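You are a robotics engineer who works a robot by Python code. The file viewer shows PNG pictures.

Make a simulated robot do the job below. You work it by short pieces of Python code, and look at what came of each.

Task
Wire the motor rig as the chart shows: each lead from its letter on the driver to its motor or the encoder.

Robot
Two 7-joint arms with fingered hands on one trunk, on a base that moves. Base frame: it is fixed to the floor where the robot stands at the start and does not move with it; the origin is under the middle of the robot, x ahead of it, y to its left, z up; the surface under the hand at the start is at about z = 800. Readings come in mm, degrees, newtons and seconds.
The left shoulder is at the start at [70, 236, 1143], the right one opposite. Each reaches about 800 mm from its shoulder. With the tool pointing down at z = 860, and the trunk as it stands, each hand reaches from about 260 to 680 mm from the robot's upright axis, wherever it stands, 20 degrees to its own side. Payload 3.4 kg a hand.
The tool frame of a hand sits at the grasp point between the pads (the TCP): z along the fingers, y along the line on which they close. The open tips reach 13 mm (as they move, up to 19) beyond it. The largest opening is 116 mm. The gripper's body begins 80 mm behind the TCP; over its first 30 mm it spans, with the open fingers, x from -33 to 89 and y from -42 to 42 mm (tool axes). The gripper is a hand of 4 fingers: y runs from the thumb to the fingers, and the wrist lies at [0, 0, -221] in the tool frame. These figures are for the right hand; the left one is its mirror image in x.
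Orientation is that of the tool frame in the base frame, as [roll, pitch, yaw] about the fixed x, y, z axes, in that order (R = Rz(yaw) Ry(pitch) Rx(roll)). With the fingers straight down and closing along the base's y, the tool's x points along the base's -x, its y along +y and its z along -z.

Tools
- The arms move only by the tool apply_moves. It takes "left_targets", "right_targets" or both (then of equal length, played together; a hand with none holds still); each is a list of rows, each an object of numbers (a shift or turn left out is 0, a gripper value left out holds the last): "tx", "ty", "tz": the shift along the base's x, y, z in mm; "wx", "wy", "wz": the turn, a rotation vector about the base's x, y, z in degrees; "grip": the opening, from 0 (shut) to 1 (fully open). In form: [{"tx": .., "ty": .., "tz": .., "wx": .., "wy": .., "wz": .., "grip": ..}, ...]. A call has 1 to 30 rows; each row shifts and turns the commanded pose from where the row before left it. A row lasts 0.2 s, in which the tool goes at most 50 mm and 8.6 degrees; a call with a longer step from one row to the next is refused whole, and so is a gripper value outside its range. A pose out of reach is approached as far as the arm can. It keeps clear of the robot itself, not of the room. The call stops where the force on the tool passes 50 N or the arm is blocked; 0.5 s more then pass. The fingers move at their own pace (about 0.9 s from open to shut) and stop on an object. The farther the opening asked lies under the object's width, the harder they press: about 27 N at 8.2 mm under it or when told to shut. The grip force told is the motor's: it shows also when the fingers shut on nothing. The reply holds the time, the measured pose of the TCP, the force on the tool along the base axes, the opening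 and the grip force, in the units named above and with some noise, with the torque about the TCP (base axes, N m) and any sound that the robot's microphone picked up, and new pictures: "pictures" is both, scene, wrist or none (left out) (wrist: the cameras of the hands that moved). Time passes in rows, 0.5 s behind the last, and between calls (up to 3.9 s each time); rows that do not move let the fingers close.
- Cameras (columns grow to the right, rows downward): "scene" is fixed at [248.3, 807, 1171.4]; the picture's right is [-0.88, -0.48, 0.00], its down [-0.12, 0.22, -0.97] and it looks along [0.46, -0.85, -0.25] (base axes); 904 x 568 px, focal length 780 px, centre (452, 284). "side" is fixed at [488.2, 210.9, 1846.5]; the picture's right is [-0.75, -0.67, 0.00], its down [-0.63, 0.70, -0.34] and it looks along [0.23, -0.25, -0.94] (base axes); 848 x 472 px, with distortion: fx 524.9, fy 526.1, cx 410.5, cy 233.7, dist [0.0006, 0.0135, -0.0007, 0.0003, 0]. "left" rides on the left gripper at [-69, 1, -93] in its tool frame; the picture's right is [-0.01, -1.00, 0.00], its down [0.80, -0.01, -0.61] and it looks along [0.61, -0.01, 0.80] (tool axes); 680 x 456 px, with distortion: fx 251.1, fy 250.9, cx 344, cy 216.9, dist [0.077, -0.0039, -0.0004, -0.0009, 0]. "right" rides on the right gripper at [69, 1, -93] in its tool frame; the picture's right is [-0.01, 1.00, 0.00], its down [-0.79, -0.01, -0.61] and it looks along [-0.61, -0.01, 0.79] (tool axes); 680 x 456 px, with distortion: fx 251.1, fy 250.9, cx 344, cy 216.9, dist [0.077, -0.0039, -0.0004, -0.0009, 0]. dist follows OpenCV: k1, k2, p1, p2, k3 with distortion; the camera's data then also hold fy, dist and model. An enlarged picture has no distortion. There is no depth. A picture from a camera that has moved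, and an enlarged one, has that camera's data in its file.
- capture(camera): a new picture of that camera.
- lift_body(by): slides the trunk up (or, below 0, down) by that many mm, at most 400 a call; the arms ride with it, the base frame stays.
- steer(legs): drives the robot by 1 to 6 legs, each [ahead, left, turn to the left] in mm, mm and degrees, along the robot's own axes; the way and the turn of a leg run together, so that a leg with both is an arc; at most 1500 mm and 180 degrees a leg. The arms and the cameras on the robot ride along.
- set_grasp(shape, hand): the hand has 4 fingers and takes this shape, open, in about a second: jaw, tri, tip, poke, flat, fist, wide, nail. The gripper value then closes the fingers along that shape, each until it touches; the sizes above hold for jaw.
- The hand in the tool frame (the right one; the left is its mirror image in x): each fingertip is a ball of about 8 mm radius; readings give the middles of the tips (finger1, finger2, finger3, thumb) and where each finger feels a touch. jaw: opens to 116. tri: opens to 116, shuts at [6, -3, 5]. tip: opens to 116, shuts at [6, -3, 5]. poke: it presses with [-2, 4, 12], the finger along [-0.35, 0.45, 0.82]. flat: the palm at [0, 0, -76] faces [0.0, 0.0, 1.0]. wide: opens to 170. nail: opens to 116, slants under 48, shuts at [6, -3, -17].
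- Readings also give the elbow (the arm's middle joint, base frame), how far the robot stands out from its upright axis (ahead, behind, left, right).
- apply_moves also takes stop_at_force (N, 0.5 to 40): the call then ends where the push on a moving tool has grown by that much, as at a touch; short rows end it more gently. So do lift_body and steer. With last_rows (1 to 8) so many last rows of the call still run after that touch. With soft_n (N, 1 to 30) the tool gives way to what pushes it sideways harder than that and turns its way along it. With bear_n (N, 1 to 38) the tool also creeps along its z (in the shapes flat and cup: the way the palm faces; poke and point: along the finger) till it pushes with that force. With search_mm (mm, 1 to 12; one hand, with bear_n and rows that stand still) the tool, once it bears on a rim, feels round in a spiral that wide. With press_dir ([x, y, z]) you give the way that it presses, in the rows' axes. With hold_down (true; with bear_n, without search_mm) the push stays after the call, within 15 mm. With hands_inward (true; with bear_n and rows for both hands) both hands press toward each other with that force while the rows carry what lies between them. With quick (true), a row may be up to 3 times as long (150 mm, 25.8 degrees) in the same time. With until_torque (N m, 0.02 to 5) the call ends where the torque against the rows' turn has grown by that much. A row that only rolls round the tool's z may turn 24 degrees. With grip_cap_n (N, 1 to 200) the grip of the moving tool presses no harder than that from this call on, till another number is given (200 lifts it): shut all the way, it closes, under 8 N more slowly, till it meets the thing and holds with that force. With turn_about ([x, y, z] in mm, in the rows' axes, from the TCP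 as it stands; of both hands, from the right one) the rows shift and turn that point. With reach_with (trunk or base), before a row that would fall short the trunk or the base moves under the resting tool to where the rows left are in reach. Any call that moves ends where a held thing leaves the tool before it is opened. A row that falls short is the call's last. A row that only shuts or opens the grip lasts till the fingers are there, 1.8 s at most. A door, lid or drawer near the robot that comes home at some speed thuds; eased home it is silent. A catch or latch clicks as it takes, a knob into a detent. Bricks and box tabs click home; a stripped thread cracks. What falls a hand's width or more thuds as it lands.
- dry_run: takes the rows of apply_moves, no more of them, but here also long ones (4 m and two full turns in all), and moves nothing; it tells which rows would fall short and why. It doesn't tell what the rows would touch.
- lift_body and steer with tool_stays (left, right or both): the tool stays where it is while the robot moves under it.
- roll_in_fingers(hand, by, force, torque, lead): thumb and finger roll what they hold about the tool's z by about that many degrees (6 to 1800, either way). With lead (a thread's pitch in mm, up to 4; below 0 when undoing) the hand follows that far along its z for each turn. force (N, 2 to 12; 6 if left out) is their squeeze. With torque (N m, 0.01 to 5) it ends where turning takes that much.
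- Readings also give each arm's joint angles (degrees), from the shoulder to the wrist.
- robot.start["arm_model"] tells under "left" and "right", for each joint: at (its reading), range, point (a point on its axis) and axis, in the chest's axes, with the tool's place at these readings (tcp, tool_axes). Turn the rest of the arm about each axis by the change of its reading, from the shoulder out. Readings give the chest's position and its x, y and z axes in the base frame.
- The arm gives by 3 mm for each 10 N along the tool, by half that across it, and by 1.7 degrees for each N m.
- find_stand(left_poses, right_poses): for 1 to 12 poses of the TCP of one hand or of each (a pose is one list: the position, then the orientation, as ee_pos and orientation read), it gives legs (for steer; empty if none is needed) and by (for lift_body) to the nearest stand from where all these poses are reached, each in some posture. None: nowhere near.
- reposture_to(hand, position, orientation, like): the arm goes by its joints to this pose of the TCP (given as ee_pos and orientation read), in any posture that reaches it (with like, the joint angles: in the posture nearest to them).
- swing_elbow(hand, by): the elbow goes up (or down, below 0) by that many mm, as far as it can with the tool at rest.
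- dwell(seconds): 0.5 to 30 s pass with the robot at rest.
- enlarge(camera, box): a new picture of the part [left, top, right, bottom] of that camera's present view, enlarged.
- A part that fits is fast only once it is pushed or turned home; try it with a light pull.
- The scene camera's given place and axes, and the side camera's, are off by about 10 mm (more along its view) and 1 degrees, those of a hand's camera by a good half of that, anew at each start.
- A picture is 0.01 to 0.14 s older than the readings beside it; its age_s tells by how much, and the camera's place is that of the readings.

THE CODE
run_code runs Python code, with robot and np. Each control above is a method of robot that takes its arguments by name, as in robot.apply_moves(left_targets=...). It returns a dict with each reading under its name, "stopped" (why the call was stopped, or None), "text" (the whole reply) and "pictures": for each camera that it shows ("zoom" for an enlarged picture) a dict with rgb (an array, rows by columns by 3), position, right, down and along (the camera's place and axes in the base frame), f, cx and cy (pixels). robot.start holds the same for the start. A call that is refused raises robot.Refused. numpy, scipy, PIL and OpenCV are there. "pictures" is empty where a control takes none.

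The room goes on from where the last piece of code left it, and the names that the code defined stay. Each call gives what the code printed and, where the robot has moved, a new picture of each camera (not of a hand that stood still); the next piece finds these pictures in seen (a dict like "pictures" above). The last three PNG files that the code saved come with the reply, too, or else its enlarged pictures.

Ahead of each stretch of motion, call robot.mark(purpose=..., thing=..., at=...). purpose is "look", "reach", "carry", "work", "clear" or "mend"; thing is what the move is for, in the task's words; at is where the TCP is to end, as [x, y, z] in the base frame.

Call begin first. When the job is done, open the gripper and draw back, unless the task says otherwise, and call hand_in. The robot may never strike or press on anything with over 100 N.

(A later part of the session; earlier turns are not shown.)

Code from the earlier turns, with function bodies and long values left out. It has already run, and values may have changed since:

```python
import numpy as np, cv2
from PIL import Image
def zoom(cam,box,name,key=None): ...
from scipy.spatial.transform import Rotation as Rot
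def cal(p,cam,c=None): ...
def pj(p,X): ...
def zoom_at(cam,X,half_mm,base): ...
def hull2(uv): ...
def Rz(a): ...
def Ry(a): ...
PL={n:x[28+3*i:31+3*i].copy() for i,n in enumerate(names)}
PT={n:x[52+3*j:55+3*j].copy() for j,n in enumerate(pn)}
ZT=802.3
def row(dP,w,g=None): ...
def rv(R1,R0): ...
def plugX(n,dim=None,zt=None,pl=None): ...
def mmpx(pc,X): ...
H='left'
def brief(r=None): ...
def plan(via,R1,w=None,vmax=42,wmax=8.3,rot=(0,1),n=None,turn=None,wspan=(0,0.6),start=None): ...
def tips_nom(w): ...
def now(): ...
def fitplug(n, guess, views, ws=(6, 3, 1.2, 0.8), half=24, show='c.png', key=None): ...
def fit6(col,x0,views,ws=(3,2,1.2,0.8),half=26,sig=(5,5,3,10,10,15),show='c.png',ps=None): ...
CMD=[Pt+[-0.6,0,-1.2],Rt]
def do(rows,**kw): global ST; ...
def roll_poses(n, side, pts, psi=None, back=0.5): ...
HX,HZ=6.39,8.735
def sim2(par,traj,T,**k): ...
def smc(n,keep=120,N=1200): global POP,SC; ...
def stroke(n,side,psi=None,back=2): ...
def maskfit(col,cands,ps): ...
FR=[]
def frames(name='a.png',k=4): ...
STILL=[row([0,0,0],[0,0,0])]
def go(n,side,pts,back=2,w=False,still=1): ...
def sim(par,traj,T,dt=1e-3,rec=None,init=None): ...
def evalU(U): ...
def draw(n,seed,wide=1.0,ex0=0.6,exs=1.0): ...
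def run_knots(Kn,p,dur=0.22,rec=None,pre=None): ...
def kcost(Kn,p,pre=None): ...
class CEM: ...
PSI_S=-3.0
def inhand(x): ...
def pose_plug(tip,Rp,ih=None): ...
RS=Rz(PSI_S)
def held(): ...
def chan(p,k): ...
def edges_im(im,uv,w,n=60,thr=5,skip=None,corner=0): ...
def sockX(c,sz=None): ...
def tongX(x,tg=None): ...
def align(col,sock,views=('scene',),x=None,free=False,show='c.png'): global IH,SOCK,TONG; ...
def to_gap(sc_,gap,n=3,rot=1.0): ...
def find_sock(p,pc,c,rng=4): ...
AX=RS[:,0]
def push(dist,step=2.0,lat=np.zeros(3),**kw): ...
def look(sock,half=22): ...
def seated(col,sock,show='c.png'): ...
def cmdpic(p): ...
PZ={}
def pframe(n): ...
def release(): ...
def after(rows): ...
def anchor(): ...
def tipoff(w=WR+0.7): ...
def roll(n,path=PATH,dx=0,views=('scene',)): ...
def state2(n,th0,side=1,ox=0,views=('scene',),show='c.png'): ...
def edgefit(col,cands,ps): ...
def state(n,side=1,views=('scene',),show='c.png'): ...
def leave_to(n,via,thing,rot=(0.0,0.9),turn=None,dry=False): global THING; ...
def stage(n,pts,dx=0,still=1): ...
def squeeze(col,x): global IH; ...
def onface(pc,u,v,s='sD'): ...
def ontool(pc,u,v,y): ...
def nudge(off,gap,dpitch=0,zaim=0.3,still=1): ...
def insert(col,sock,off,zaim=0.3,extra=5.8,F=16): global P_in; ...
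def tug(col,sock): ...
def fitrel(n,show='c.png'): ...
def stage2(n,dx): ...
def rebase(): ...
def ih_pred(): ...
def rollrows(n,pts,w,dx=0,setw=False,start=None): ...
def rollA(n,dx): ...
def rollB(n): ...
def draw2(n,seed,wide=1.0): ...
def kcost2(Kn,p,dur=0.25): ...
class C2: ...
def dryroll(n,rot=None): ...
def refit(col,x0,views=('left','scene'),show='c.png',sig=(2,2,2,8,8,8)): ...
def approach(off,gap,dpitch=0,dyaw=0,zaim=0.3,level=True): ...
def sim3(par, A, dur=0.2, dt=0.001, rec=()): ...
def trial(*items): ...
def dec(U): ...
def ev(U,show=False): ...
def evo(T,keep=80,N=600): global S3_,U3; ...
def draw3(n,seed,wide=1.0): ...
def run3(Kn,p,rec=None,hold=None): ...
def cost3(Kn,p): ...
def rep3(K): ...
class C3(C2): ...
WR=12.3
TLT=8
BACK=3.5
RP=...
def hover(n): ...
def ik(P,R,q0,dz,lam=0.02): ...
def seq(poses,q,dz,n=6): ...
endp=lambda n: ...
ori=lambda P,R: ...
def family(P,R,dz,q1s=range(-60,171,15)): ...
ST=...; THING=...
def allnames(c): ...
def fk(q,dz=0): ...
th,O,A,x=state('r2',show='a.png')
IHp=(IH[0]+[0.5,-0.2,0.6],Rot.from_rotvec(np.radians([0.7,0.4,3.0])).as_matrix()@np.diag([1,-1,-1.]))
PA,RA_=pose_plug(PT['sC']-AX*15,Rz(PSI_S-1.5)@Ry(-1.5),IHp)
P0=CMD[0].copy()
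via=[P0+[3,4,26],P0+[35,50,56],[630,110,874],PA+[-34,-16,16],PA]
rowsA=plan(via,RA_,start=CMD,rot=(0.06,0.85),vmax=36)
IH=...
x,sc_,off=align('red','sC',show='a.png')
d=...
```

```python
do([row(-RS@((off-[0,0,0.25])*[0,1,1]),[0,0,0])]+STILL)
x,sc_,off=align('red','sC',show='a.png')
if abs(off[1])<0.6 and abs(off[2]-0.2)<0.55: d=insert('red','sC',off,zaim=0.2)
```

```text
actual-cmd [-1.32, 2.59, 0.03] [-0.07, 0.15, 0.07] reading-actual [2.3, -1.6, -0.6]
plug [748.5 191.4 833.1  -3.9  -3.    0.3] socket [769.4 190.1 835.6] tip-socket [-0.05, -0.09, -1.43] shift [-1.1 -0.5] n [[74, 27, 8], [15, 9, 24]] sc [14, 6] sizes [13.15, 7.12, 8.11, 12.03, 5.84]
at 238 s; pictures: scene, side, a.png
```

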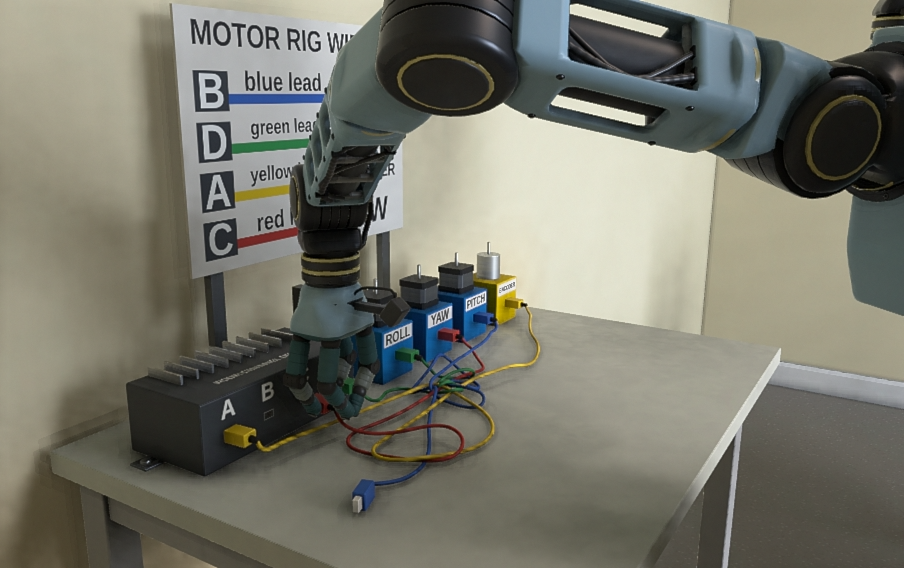

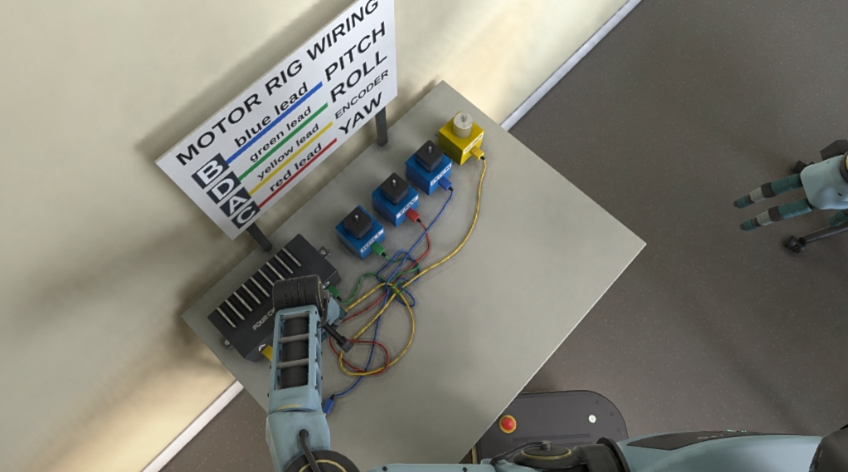

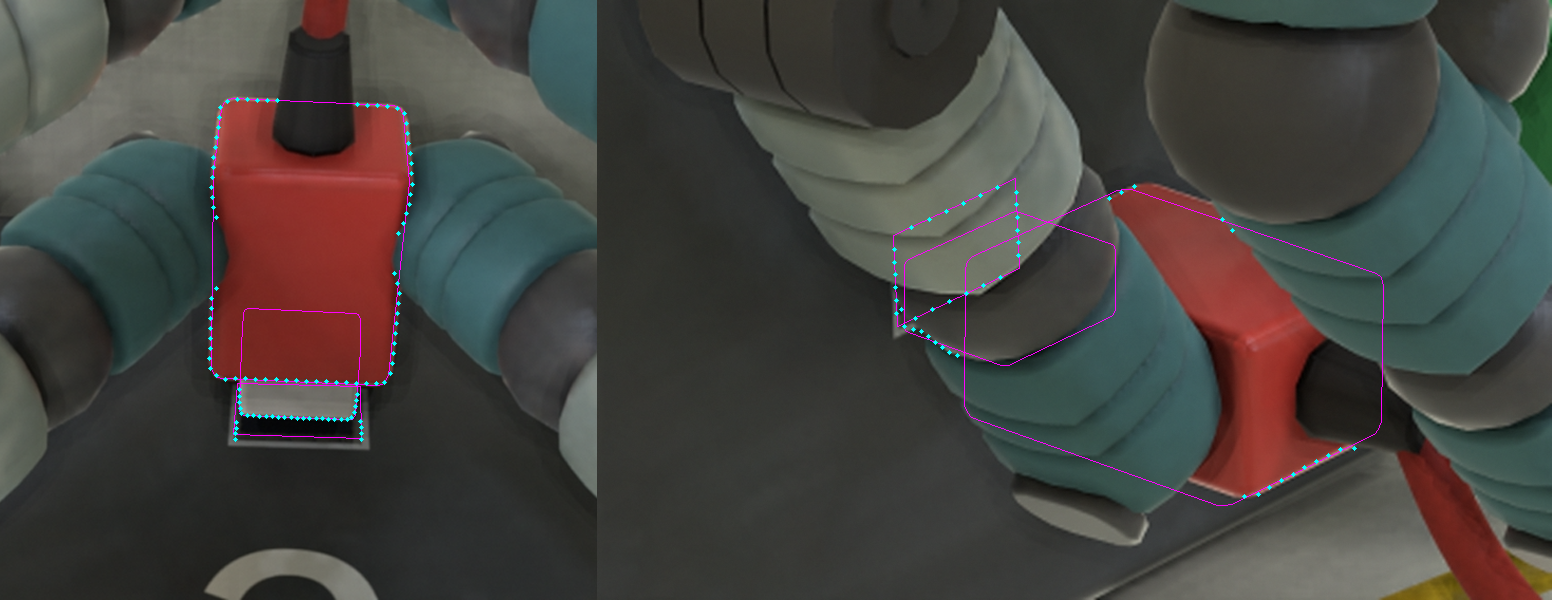

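```python
cal0=cal; DH=np.zeros(3)
def cal(p,c,*a,**k):
    pc=cal0(p,c,*a,**k)
    if c==H and DH.any():
        pc=dict(pc); pc['position']=np.array(pc['position'])+DH
    return pc
print(cal0(robot.capture(camera=H)['pictures'][H],H).keys())
```

```text
dict_keys(['position', 'right', 'down', 'along', 'f', 'cx', 'cy', 'fy', 'dist', 'model', 'age_s', 'rgb'])
at 238 s; pictures: none, as the robot has not moved
```

```python
def cal(p,cam,c=None):
    pc=cal0(p,cam,c)
    if cam==H and DH.any(): pc['position']=pc['position']+DH
    return pc
IH_good=(np.array([21.2,1.0,3.6]),Rot.from_rotvec(np.radians([-0.3,1.6,2.0])).as_matrix()@np.diag([1,-1,-1.]))
def align2(col,sock,ih,starts,show='a.png'):
    global DH,IH
    res=[]
    for d0 in starts:
        DH=np.array(d0,float); IH=ih; x=held(); x[:3]+=DH
        x=fit6(col,x,[H,'scene'],ws=(2,1.4,0.9,0.6),sig=(2,2,2,3,3,3),show=None)
        x,sc_,off=align(col,sock,x=x,show=show); res.append(off)
    DH=np.zeros(3); IH=ih; return res
Pn=now()[0]; print(CMD[0]+[-1.0,1.0,0.8]-Pn)
res=align2('red','sC',IH_good,[[0.3,-1.6,0.8],[1.2,-1.6,1.2],[0,-1.3,1.5]])
```

```text
[ 0.3 -1.6  0.8]
plug [748.4 189.9 834.3  -3.8  -1.4  -0.4] shift [-0.5  0.5] [('left', 74), ('scene', 22)]
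plug [748.4 189.8 834.4  -3.9  -2.3   0.5] socket [771.3 188.5 835.9] tip-socket [-2.03, -0.2, -0.65] shift [-0.6  0.6] n [[74, 27, 9], [23, 0, 24]] sc [14, 6] sizes [13.15, 7.12, 8.11, 12.03, 5.84]
plug [748.6 189.9 835.7  -3.8   1.1   0.2] shift [0. 0.] [('left', 74), ('scene', 0)]
plug [749.4 189.8 834.7  -3.9  -2.4   0.6] socket [772.3 188.5 836.2] tip-socket [-2.07, -0.21, -0.61] shift [0.2 1.1] n [[74, 27, 9], [24, 0, 24]] sc [14, 6] sizes [13.15, 7.12, 8.11, 12.03, 5.84]
plug [748.  190.2 835.1  -3.6  -1.2  -0.1] shift [0.  0.7] [('left', 74), ('scene', 11)]
plug [748.3 190.1 834.9  -3.9  -2.4   0.6] socket [771.2 188.8 836.4] tip-socket [-2.08, -0.19, -0.59] shift [-0.5  1. ] n [[75, 27, 9], [22, 1, 24]] sc [14, 6] sizes [13.15, 7.12, 8.11, 12.03, 5.84]
at 238 s; pictures: a.png
```

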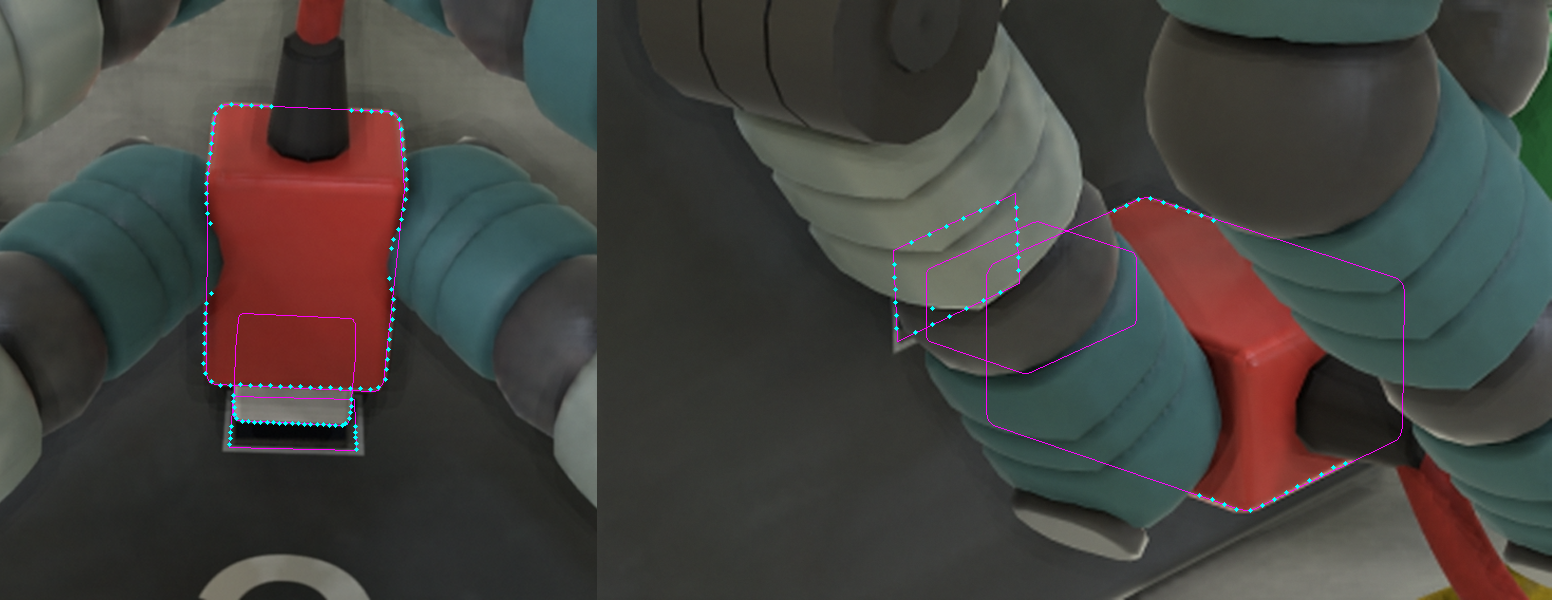

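```python
off=np.mean(res,0); d=insert('red','sC',off,zaim=0.05)
```

```text
actual-cmd [-5.76, -0.09, 0.53] [-0.03, 0.51, -0.01] reading-actual [1.0, 0.5, 1.4]
t 239.7 stopped None | tcp [739.2 190.4 839.9] ori [180.0, 0.5, -2.2] | pinch [758.5 188.6 835.5] w 4.6 gf 20.1 F [-10.8, 1.6, 0.4] M [-0.02, 0.02, 0.04]
  q [8.4, 102.9, -35.2, 91.7, -76.2, 64.0, 127.0] elbow [509.5, 341.9, 1186.1] tips [[-19.4, 4.8, 3.8], [19.4, 14.5, 3.9], [19.3, -12.4, 4.5], [-19.6, -4.2, 2.8]]
   ['left_mean force: [-10.83, 0.69, 0.8]', 'left_touch: [-, [18.7, 9.7, 4.0], [17.4, -7.4, 4.0], -]', "left joints allow a turn about the tool's z of: [300.0, -90.0]", 'heard: snap']
short by [-1.5  2.7 -1.2]
plug [758.4 188.3 834.7  -3.5  -0.1  -0.6] shift [-1.  0.] [('left', 75), ('scene', 24)]
front face - socket [-0.4 -1.5 -0.5]
at 240 s; pictures: scene, left, side, c.png
```

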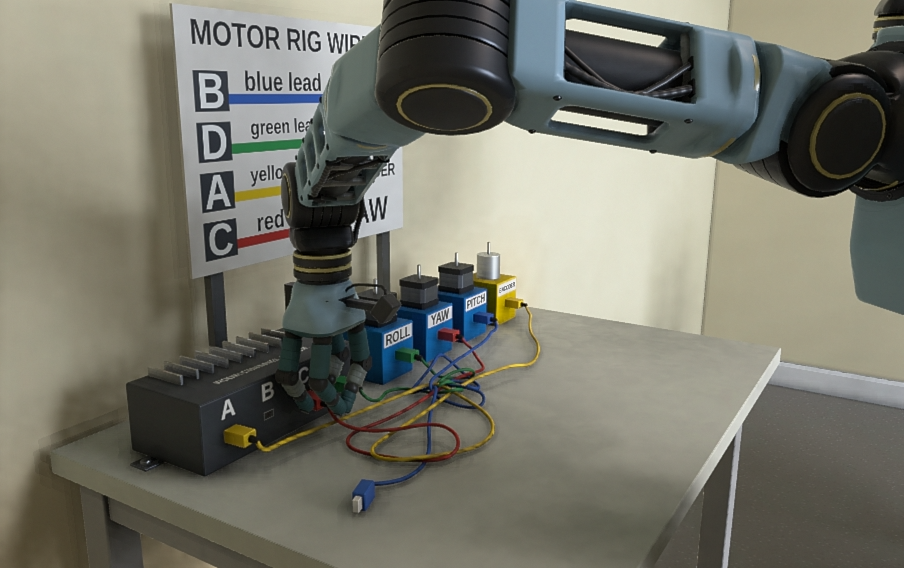

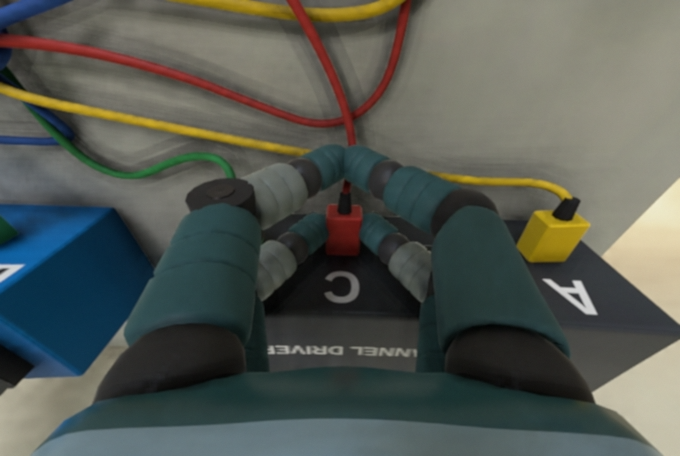

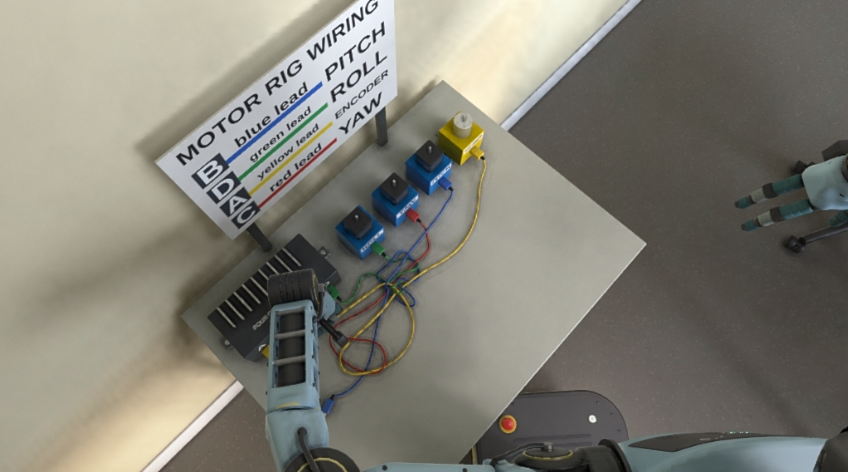

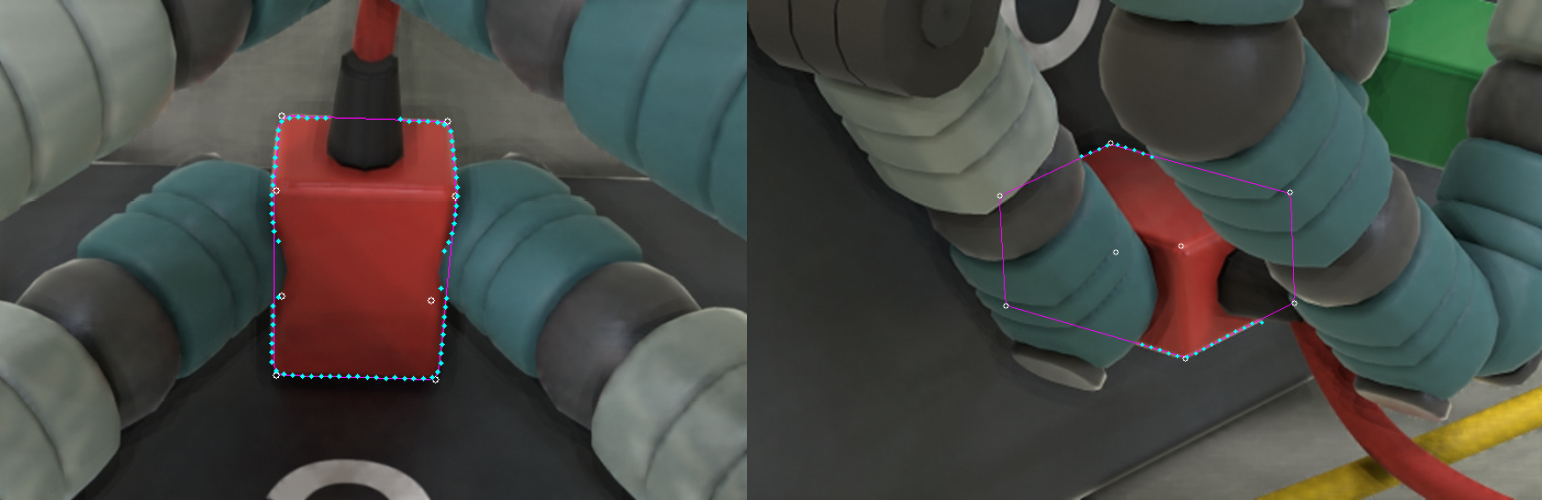

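```python
d=tug('red','sC')
fitplug('b2',PL['b2'],['scene'],show='a.png')
dryroll('b2')
print(hover('b2')[0])
leave_to('b2',lambda S,P:[S+[-34,14,8],P+[14,-12,34]],'blue lead',rot=(0.1,0.88),dry=True)
CHEST=np.array(ST['chest position']); CA=np.array(ST['chest axes']).T
_=seq([('b2 hover',hover('b2')),('b2 end',endp('b2')),('B',pose_plug(PT['sB'],RS))],np.array(ST['left_joint angles']),0,n=10)
```

```text
actual-cmd [0.75, 0.44, 0.72] [-0.12, 0.01, 0.07] reading-actual [1.3, -0.6, -1.3]
t 241.1 stopped None | tcp [738.  190.2 837.4] ori [179.9, -0.1, -2.1] | pinch [757.3 188.4 833.2] w 4.6 gf 20.3 F [3.4, 0.0, 1.0] M [0.03, -0.02, 0.02]
  q [8.9, 104.7, -36.9, 93.6, -75.4, 62.0, 127.6] elbow [510.5, 343.7, 1199.2] tips [[-19.4, 4.8, 3.8], [19.4, 14.5, 3.9], [19.3, -12.4, 4.5], [-19.6, -4.2, 2.8]]
   ['left_mean force: [3.02, -0.25, 2.06]', 'left_touch: [-, [19.1, 9.2, 3.3], [17.9, -7.9, 4.0], -]', "left joints allow a turn about the tool's z of: [300.0, -90.0]"]
plug [758.2 189.1 835.2  -3.2  -1.3  -0.5] shift [-0.4  0.5] [('left', 75), ('scene', 23)]
front face - socket [-0.7 -0.6  0.2]
b2 [619.2 294.9 105.5] [('scene', 77, 0.04)]
b2 every row is in reach
left fingertips at the last pose, as now bent (base frame): [[626.0, 256.0, 815.0], [624.0, 294.0, 809.0], [598.0, 287.0, 811.0], [617.0, 254.0, 816.0]]
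[636.1 277.1 834.4]
23 every row is in reach
left fingertips at the last pose, as now bent (base frame): [[644.0, 260.0, 832.0], [641.0, 299.0, 825.0], [616.0, 292.0, 832.0], [636.0, 258.0, 836.0]]
   b2 hover [-23. 133. -57.  98.   5.  49. 171.] err 0.0 0.0 margin 1.0 elbow [ 517.  264. 1289.]
   b2 end [-19. 137. -61. 114.  14.  26. 159.] err 0.0 0.0 margin 10.0 elbow [ 503.  259. 1310.]
   B [-23. 129. -39.  91. -29.  42.  99.] err 0.0 0.0 margin 18.0 elbow [ 524.  267. 1276.]
at 241 s; pictures: scene, side, b.png, a.png
```

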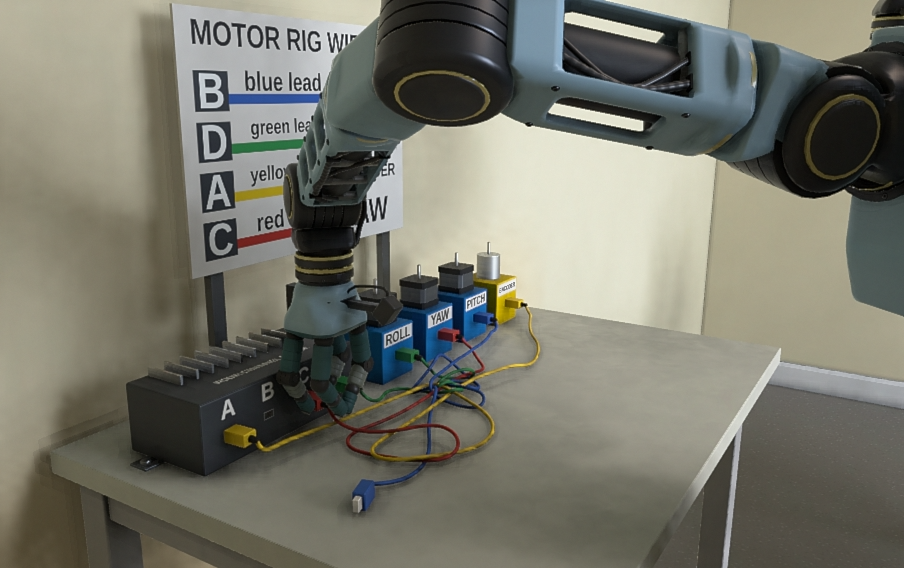

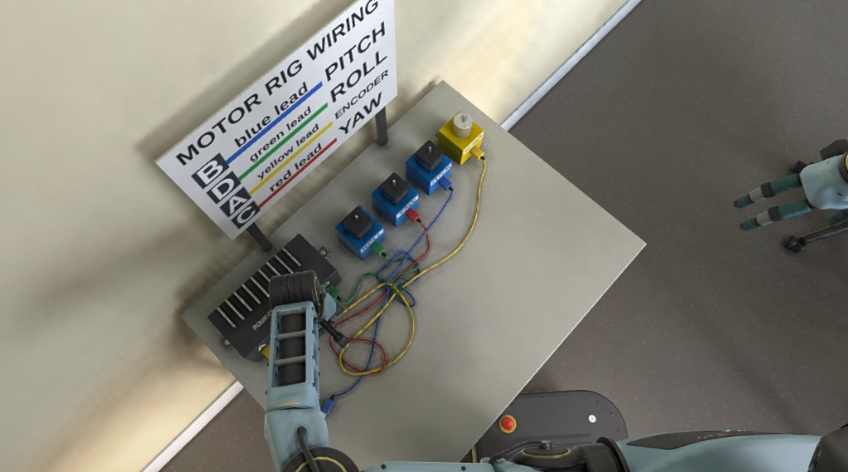

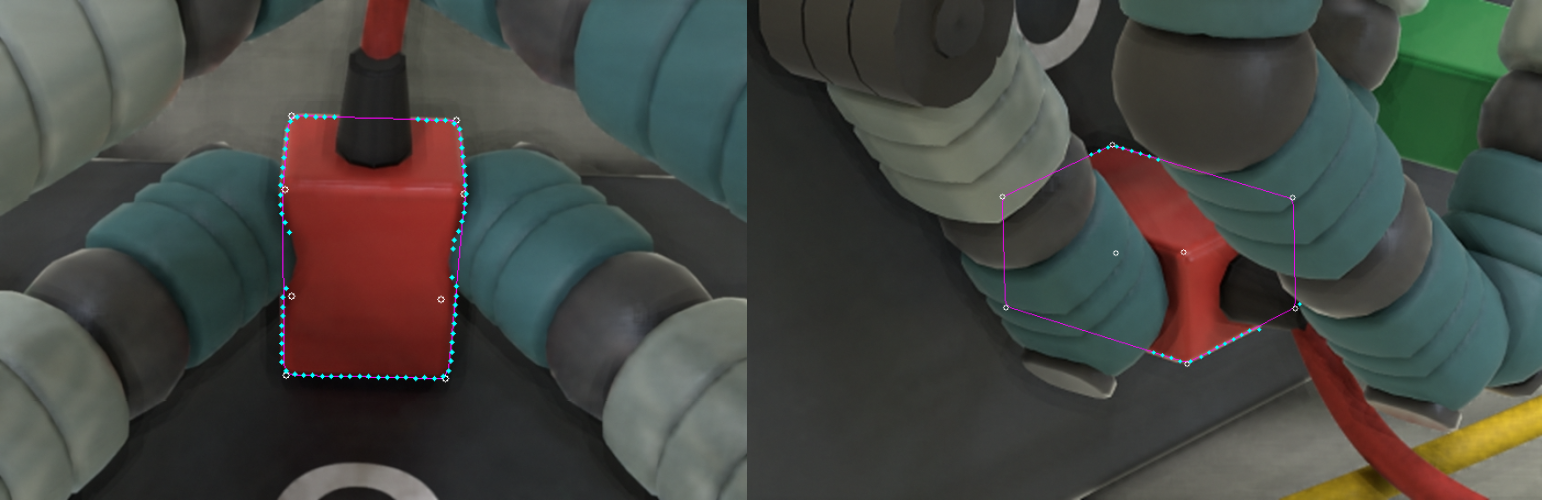

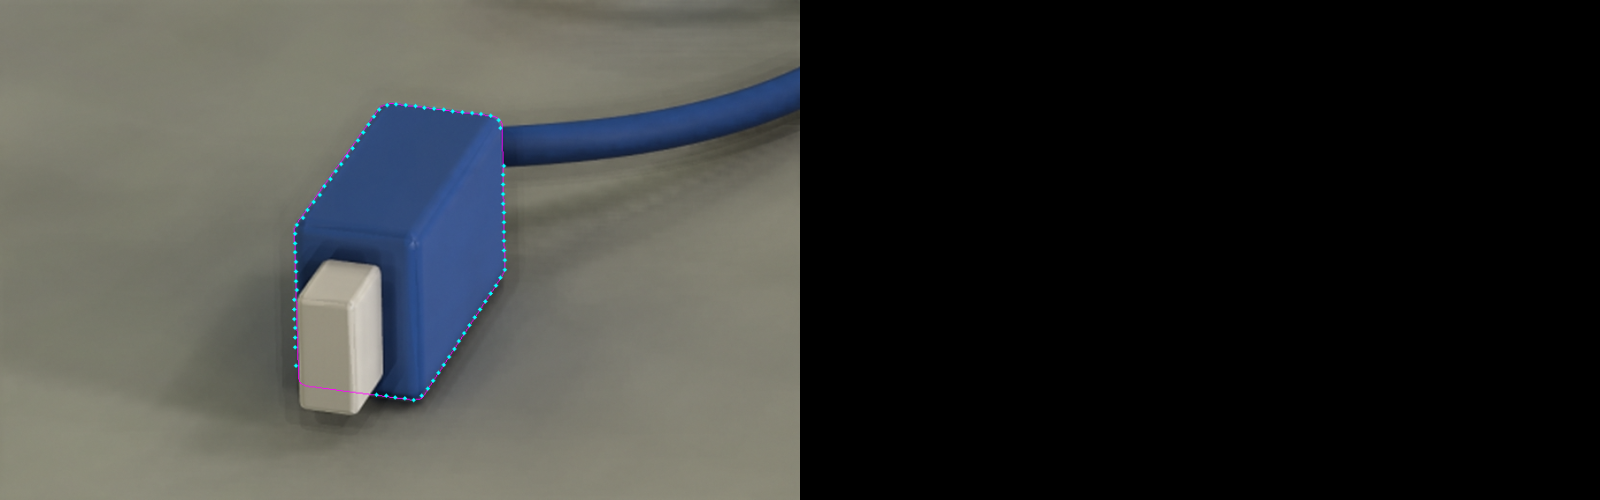

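```python
TLT=9
if leave_to('b2',lambda S,P:[S+[-34,14,8],P+[14,-12,34]],'blue lead',rot=(0.1,0.88)):
    print(anchor()); fitrel('b2'); TO=tipoff(WR+.7); print(TO)
    print(robot.dry_run(left_targets=rollrows('b2',RP,WR,dx=0.2))['text'])
```

```text
23 every row is in reach
left fingertips at the last pose, as now bent (base frame): [[645.0, 261.0, 833.0], [641.0, 299.0, 825.0], [616.0, 292.0, 833.0], [636.0, 258.0, 837.0]]
actual-cmd [-2.06, 1.07, -1.33] [-0.18, 0.14, 0.1] reading-actual [0.6, 0.2, 0.3]
actual-cmd [-2.65, 0.93, 1.17] [0.13, -0.03, 0.27] reading-actual [1.8, 1.1, 0.5]
t 246.8 stopped None | tcp [635.3 279.3 836.4] ori [-163.3, 8.6, 108.4] | pinch [628.3 296.4 830.1] w 12.8 gf 0.1 F [0.2, 0.0, -0.1] M [0.0, 0.02, -0.01]
  q [-21.5, 132.7, -58.8, 98.0, 5.9, 48.7, 169.1] elbow [512.6, 267.2, 1292.2] tips [[-18.8, 14.1, 3.7], [19.2, 14.3, 3.6], [19.2, -14.7, 3.7], [-18.3, -13.4, 5.2]]
   ["left joints allow a turn about the tool's z of: [360.0, -30.0]"]
[-1.7  1.5  1.4]
coarse [ 3.7 -2.1]
b2 [622.63, 293.15, 105.24, -0.26] moved [-0.2, 0.4, 2.8, -0.3] 74 edges, res 0.03
[-0.39, -0.6]
every row is in reach
left fingertips at the last pose, as now bent (base frame): [[641.0, 256.0, 814.0], [630.0, 292.0, 809.0], [602.0, 284.0, 810.0], [614.0, 248.0, 815.0]]
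at 247 s; pictures: scene, left, side, c.png
```

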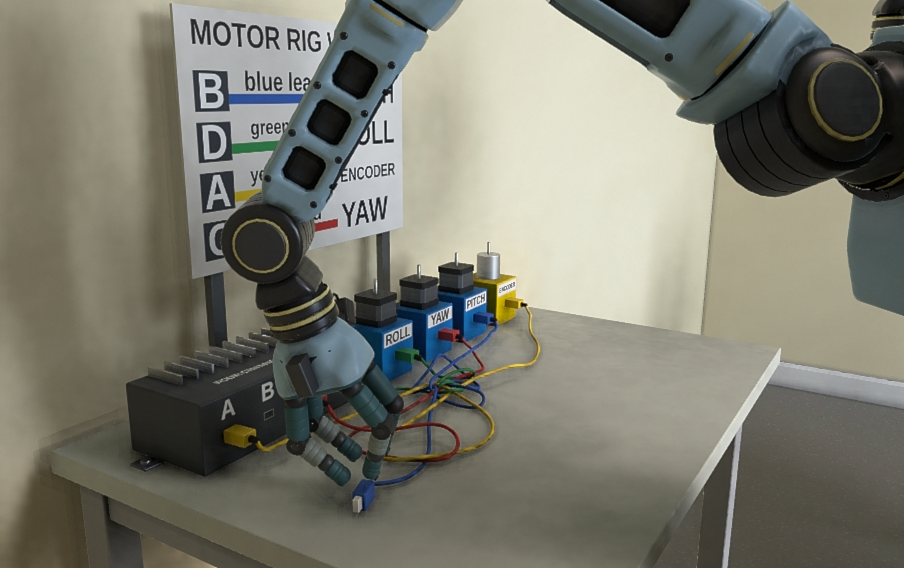

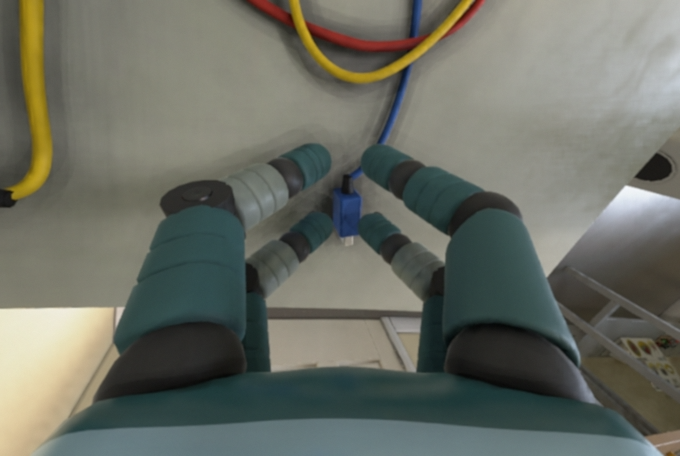

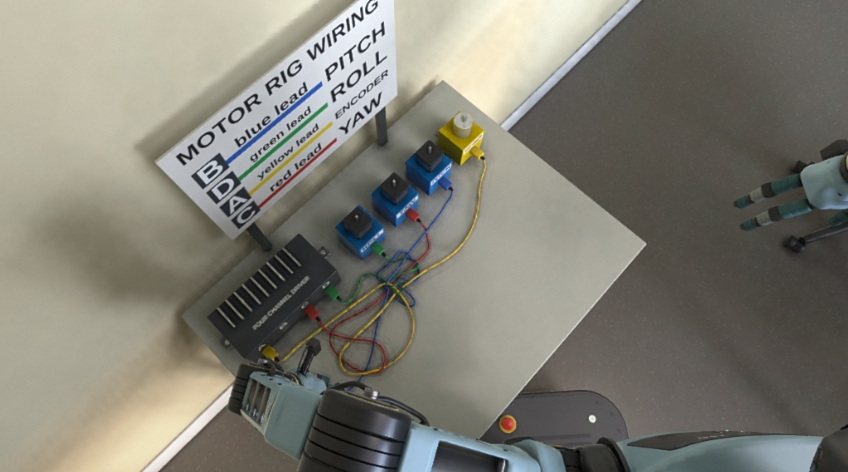

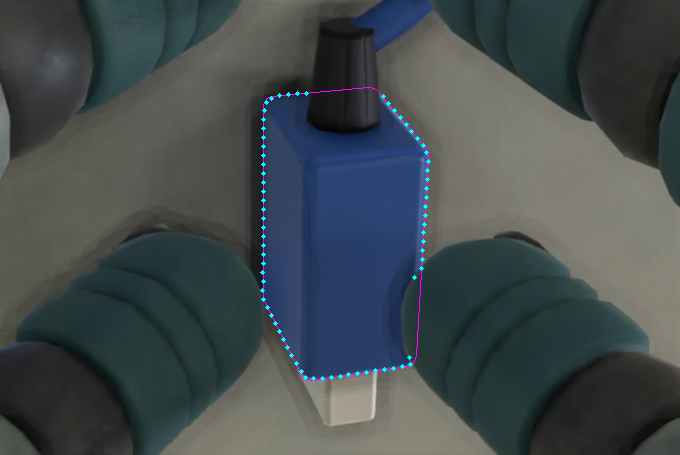

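```python
Xs=tips_nom(WR+.7)@CMD[1].T+CMD[0]; print(Xs)
base=robot.capture(camera='scene')['pictures']['scene']; p=zoom_at('scene',Xs[1:3].mean(0)-[0,0,8],26,base); pc=cal(p,'scene')
im=np.array(p['rgb']).astype(np.uint8).copy(); dxy=np.array([619.2-PL['b2'][0],294.9-PL['b2'][1],0])
for X in Xs[1:3]:
    u=pj(pc,X+dxy)[0]; r=mmpx(pc,X); cv2.circle(im,tuple(u.round().astype(int)),int(round(7.5*r)),(255,0,255),1); print(r)
cv2.polylines(im,[(hull2(pj(pc,plugX('b2')+dxy))[0]).round().astype(np.int32)],True,(255,255,0),1)
Image.fromarray(im).save('a.png')
```

```text
[[653.8 262.4 829.1]
 [642.1 298.1 823.4]
 [615.3 290.6 831.7]
 [627.  254.9 837.3]]
10.807409719648668
10.931825319172436
at 247 s; pictures: a.png
```

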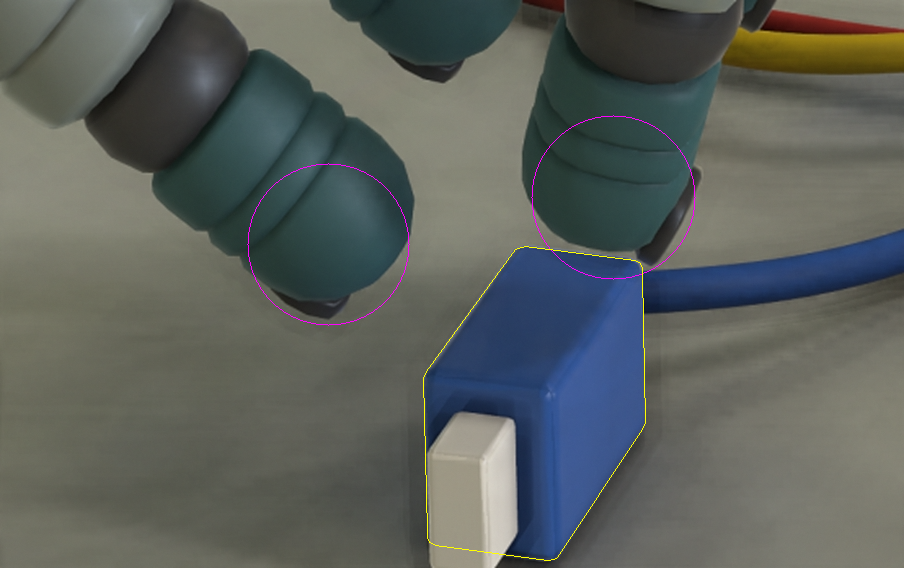

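```python
print(PZ)
# baseline: the hover over b1 that rolled well
sv=PL['b1'].copy(); PL['b1']=np.array([664.5,318.1,79.7]); TLT=8; Pb,Rb=hover('b1'); TLT=9; PL['b1']=sv
Xb=tips_nom(WR+.7)@Rb.T+Pb+[0.73-0.96,0.07+0.37,0]; pcs=cal(robot.capture(camera='scene')['pictures']['scene'],'scene')
for X in Xb[1:3]:
    u=pj(pcs,X)[0]; r=mmpx(pcs,X); print('b1 hover: predicted centre/bottom in that zoom',((u[0]-211.5)*4.37).round(),((u[1]-400)*4.37).round(),((u[1]+7.5*r-400)*4.37).round(),'px/mm',r*4.37)
base=cmdpic(robot.capture(camera=H)['pictures'][H]); p=cmdpic(zoom_at(H,plugX('b2').mean(0),26,base))
x0=np.array([*PL['b2'][:2],ZT+HZ,PL['b2'][2],0,90])
xx=fit6('blue',x0,None,ws=(1.0,0.7,0.5),ps=[(H,p)],sig=(10,10,10,5,0.3,0.3),show='a.png'); print(xx-x0)
```

```text
{'g1': np.float64(-0.0404554825055383), 'g2': np.float64(0.17303953892450796), 'r1': np.float64(0.04065787427465646), 'y2': np.float64(-0.15016866325819495), 'b1': np.float64(0.14215684452983546), 'r2': np.float64(-0.1432728644798292), 'b2': np.float64(-0.25798149766014195)}
b1 hover: predicted centre/bottom in that zoom 355.0 314.0 350.0 px/mm 4.757260101514653
b1 hover: predicted centre/bottom in that zoom 442.0 318.0 355.0 px/mm 4.886180188429753
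plug [622.5 293.3 809.8 105.2   0.2  89.8] shift [0. 0.] [('left', 73)]
[-0.2  0.2 -0.6 -0.   0.2 -0.2]
at 247 s; pictures: a.png
```

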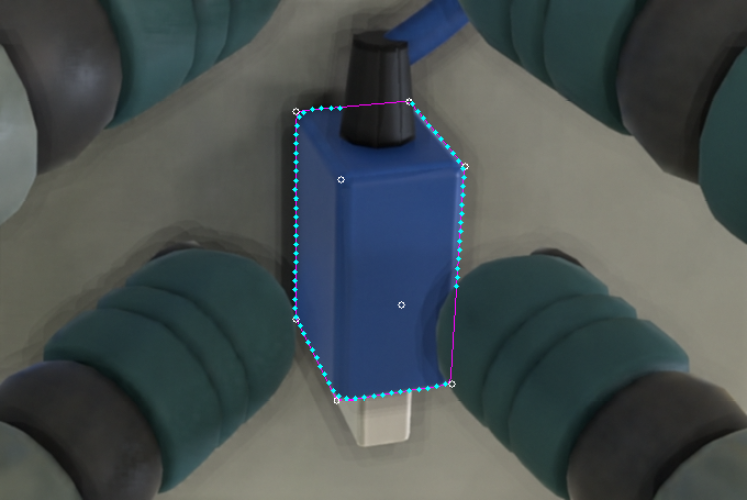

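```python
PZ['b2']=-0.75; PL['b2']=np.array([622.45,293.35,105.2])
FR.clear(); robot.mark(purpose='reach',thing=THING,at=roll_poses('b2',1,[(14.9,7,3.9,WR,TLT)],back=BACK)[0][0].round().tolist())
do(rollrows('b2',[(-1.6,27.2,16.6)]+RP,WR,dx=0.1)+STILL); brief()
PLc=PL['b2'].copy(); PL['b2']=np.array([620.3,294.4,105.3]); PZ['b2']=0
th,O,A,x=state('b2',show='a.png'); print(x)
if 74<th<100:
    x=squeeze('blue',x)
    x=refit('blue',x); IH=inhand(x); print(IH[0],rv(IH[1],np.diag([1,-1,-1.])))
```

```text
actual-cmd [-1.29, -0.4, 3.68] [0.47, -0.05, -0.0] reading-actual [1.5, -0.0, -2.1]
t 249.3 stopped None | tcp [622.3 270.6 816.5] ori [-176.3, 8.7, 105.8] | pinch [616.9 287.7 808.5] w 13.0 gf 0.1 F [-0.8, 0.3, 6.7] M [0.2, -0.02, 0.03]
  q [-17.1, 136.5, -62.1, 113.3, 12.0, 26.2, 160.3] elbow [498.2, 261.5, 1308.3] tips [[-18.8, 14.1, 3.7], [18.8, 15.0, 4.9], [19.0, -15.5, 5.5], [-18.3, -13.4, 5.2]]
   ['left_touch: [-, [22.6, 14.7, 11.0], [18.1, -9.7, 6.3], -]', "left joints allow a turn about the tool's z of: [360.0, -40.0]"]
plug [614.1 291.4 811.2 100.3   8.3   7.1] shift [-0.5  1.1] [('left', 83), ('scene', 33)]
  theta 83 O [-7.5  2.2] A [15.4  9.7] u 4.6 dn 6.2 B [-15.1   8.4] C1 [-9.1 14.9] F lat 0.7 z 6.7 inst 0.7,6.7 touch [[9.7, 8.7], [-14.3, 1.8]] gf 0.1 tipsy [14.1, 15.0, -15.5, -13.4]
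[614.1 291.4 811.2 100.3   8.3   7.1]
actual-cmd [-0.59, -1.09, 1.91] [0.3, -0.1, -0.03] reading-actual [1.8, 0.7, -0.0]
t 250.8 stopped None | tcp [623.3 270.6 816.8] ori [-176.2, 8.8, 105.8] | pinch [618.2 287.8 810.4] w 4.7 gf 19.5 F [1.7, -0.2, 3.5] M [0.04, -0.05, 0.01]
  q [-17.1, 136.4, -62.1, 113.2, 12.0, 26.2, 160.1] elbow [500.0, 264.4, 1309.9] tips [[-18.9, 5.7, 3.4], [18.6, 13.4, 2.9], [18.7, -13.3, 4.3], [-19.3, -4.1, 2.8]]
   ['left_mean force: [0.05, 1.07, 4.86]', 'left_touch: [-, [20.4, 9.0, 5.4], [18.0, -9.6, 4.0], -]', "left joints allow a turn about the tool's z of: [360.0, -40.0]"]
plug [615.1 291.1 810.3 101.9   9.    5.3] shift [-0.8  0.5] [('left', 82), ('scene', 50)]
[22.8 -0.2  3.1] [ 2.1 -0.   3.9]
plug [615.2 290.9 810.5 102.    9.    5.3] shift [-0.8  0.7] [('left', 80), ('scene', 48)]
[22.7 -0.2  3. ] [ 2.1 -0.   3.7]
at 251 s; pictures: scene, left, side, a.png, c.png
```

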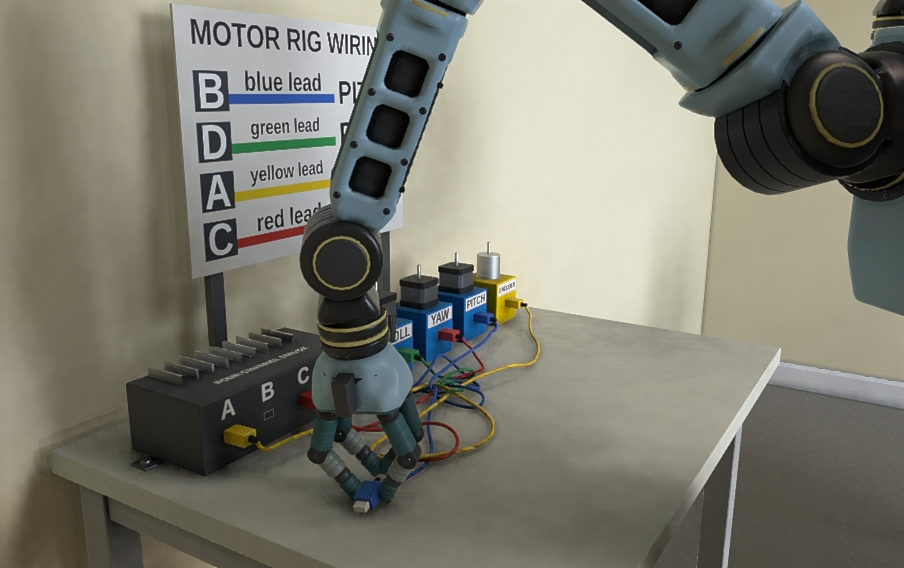

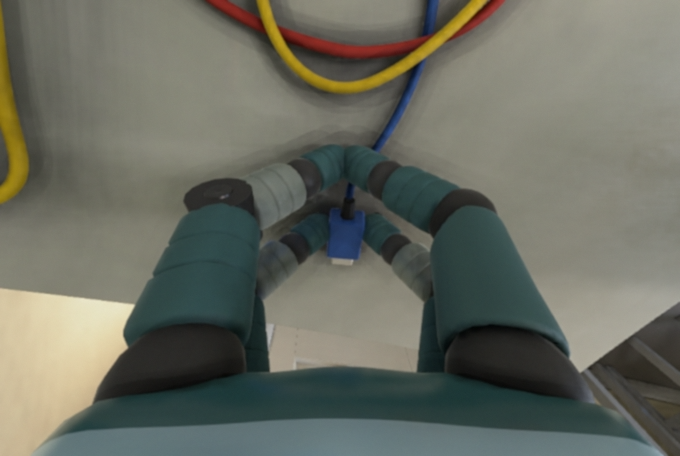

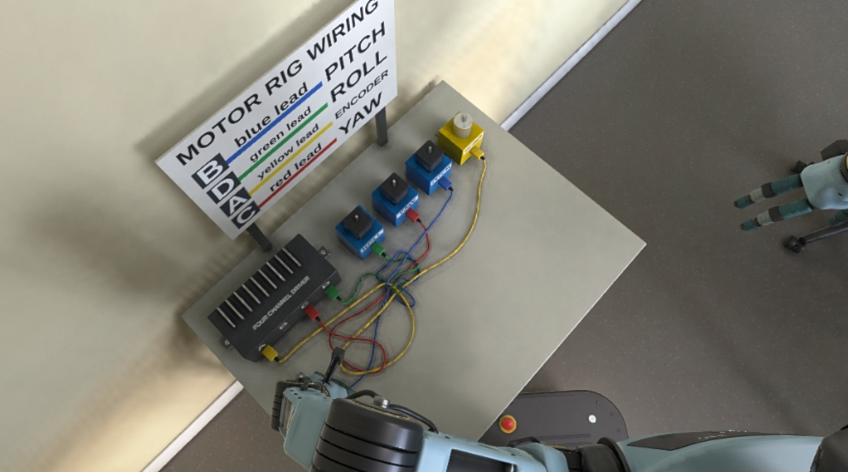

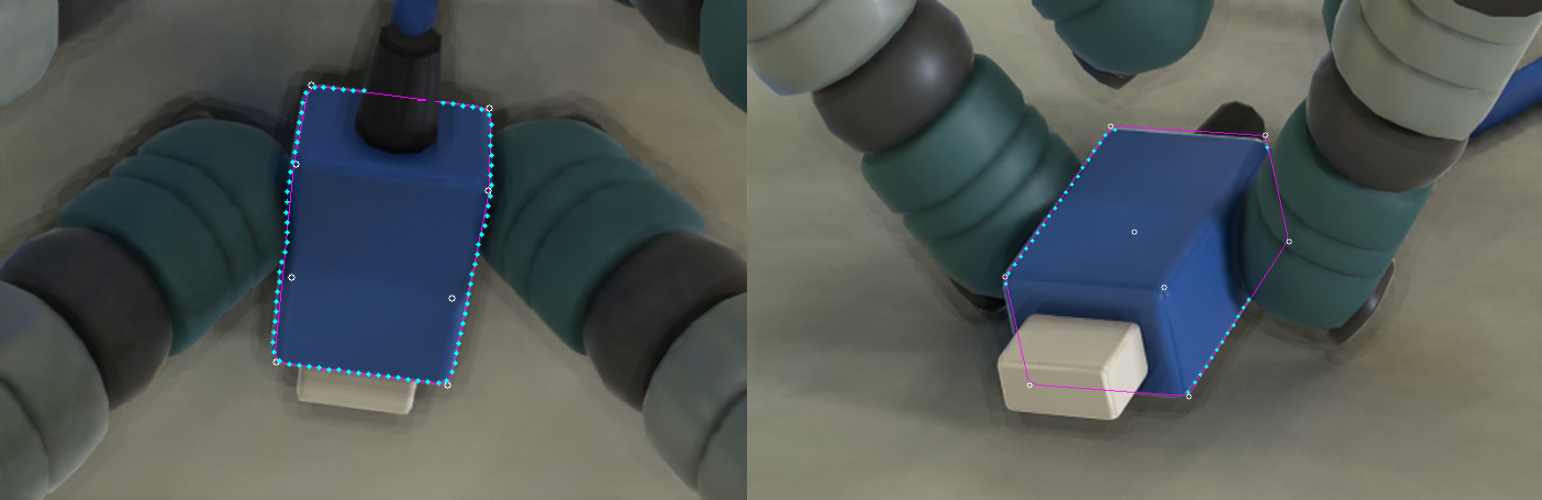

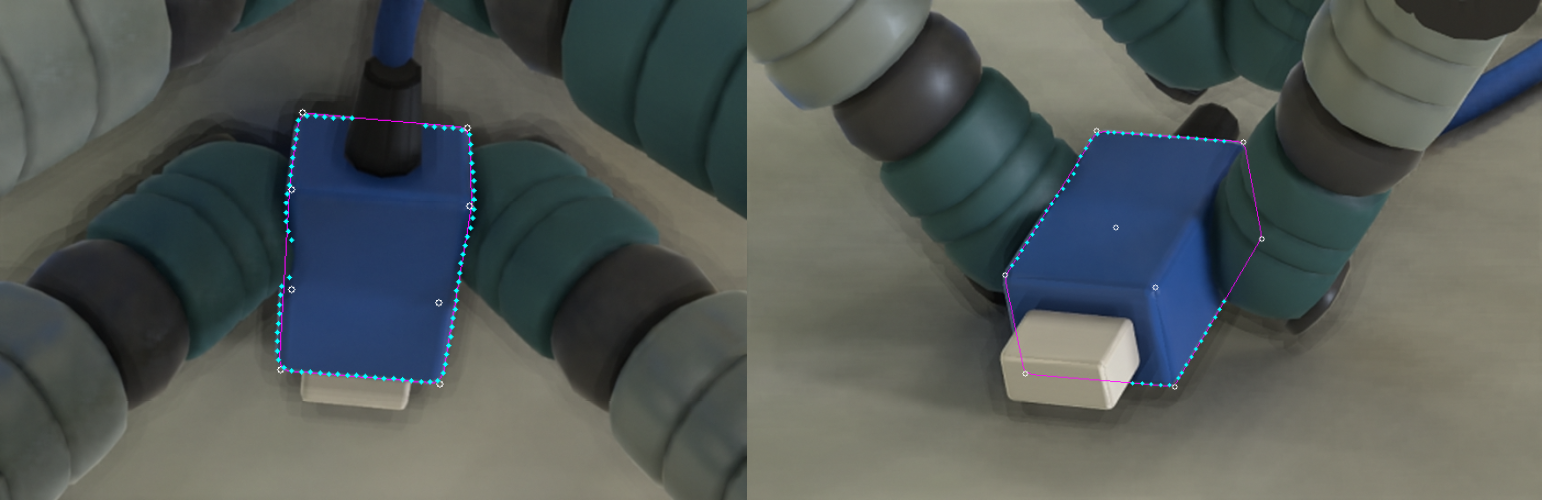

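```python
IHp=(IH[0]+[0.2,0.0,0.6],Rot.from_rotvec(np.radians([0.8,0.8,3.0])).as_matrix()@np.diag([1,-1,-1.]))
PA,RA_=pose_plug(PT['sB']-AX*12,Rz(PSI_S-1.5)@Ry(-1.5),IHp); P0=CMD[0].copy(); print(PA)
via=[P0+[4,-2,24],P0+[30,-12,42],PA+[-30,3,10],PA]
rowsA=plan(via,RA_,start=CMD,rot=(0.06,0.8),vmax=30); print(len(rowsA)); d=robot.dry_run(left_targets=rowsA); print(d['text'][:400])
if d['text'].startswith('every'):
    robot.mark(purpose='carry',thing=THING,at=PA.round().tolist()); do(rowsA+STILL*2); brief()
    x=refit('blue',held(),show=None); IH=inhand(x); print(IH[0],rv(IH[1],np.diag([1,-1,-1.])))
    a=zoom('scene',[210,300,560,520],'a.png')
    x,sc_,off=align('blue','sB')
```

```text
[718.8 245.6 838. ]
20
every row is in reach
left fingertips at the last pose, as now bent (base frame): [[700.0, 240.0, 835.0], [737.0, 232.0, 837.0], [738.0, 259.0, 835.0], [700.0, 250.0, 836.0]]
actual-cmd [-1.78, 1.39, 1.36] [-0.05, 0.11, 0.43] reading-actual [0.8, -0.8, -0.8]
t 255.5 stopped None | tcp [717.8 246.2 838.6] ori [179.0, -0.5, -1.1] | pinch [736.3 246.7 835.5] w 4.6 gf 20.0 F [0.0, 0.3, 0.1] M [0.03, -0.02, -0.01]
  q [-16.6, 129.6, -44.1, 97.2, -31.2, 37.0, 99.3] elbow [510.0, 276.4, 1289.0] tips [[-18.9, 5.7, 3.4], [18.6, 13.4, 2.9], [18.4, -15.3, 3.6], [-19.3, -4.1, 2.8]]
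   ['left_mean force: [-0.19, -0.13, 0.03]', 'left_touch: [-, [19.6, 7.7, 2.9], [18.2, -9.9, 3.9], -]', "left joints allow a turn about the tool's z of: [290.0, -110.0]"]
plug [738.6 246.8 836.8  -4.4  -9.7   0.5] shift [-0.2  0.7] [('left', 78), ('scene', 11)]
[21.5 -0.2  2.8] [1.1 9.1 3.3]
plug [739.4 246.8 837.   -4.3  -1.4   1.3] socket [773.6 243.1 835.8] tip-socket [-13.45, 1.47, 1.71] shift [-0.5  0.2] n [[79, 26, 55], [18, 5, 24]] sc [24, 8] sizes [13.15, 7.12, 8.11, 12.03, 5.84]
at 256 s; pictures: scene, left, side, a.png, c.png
```

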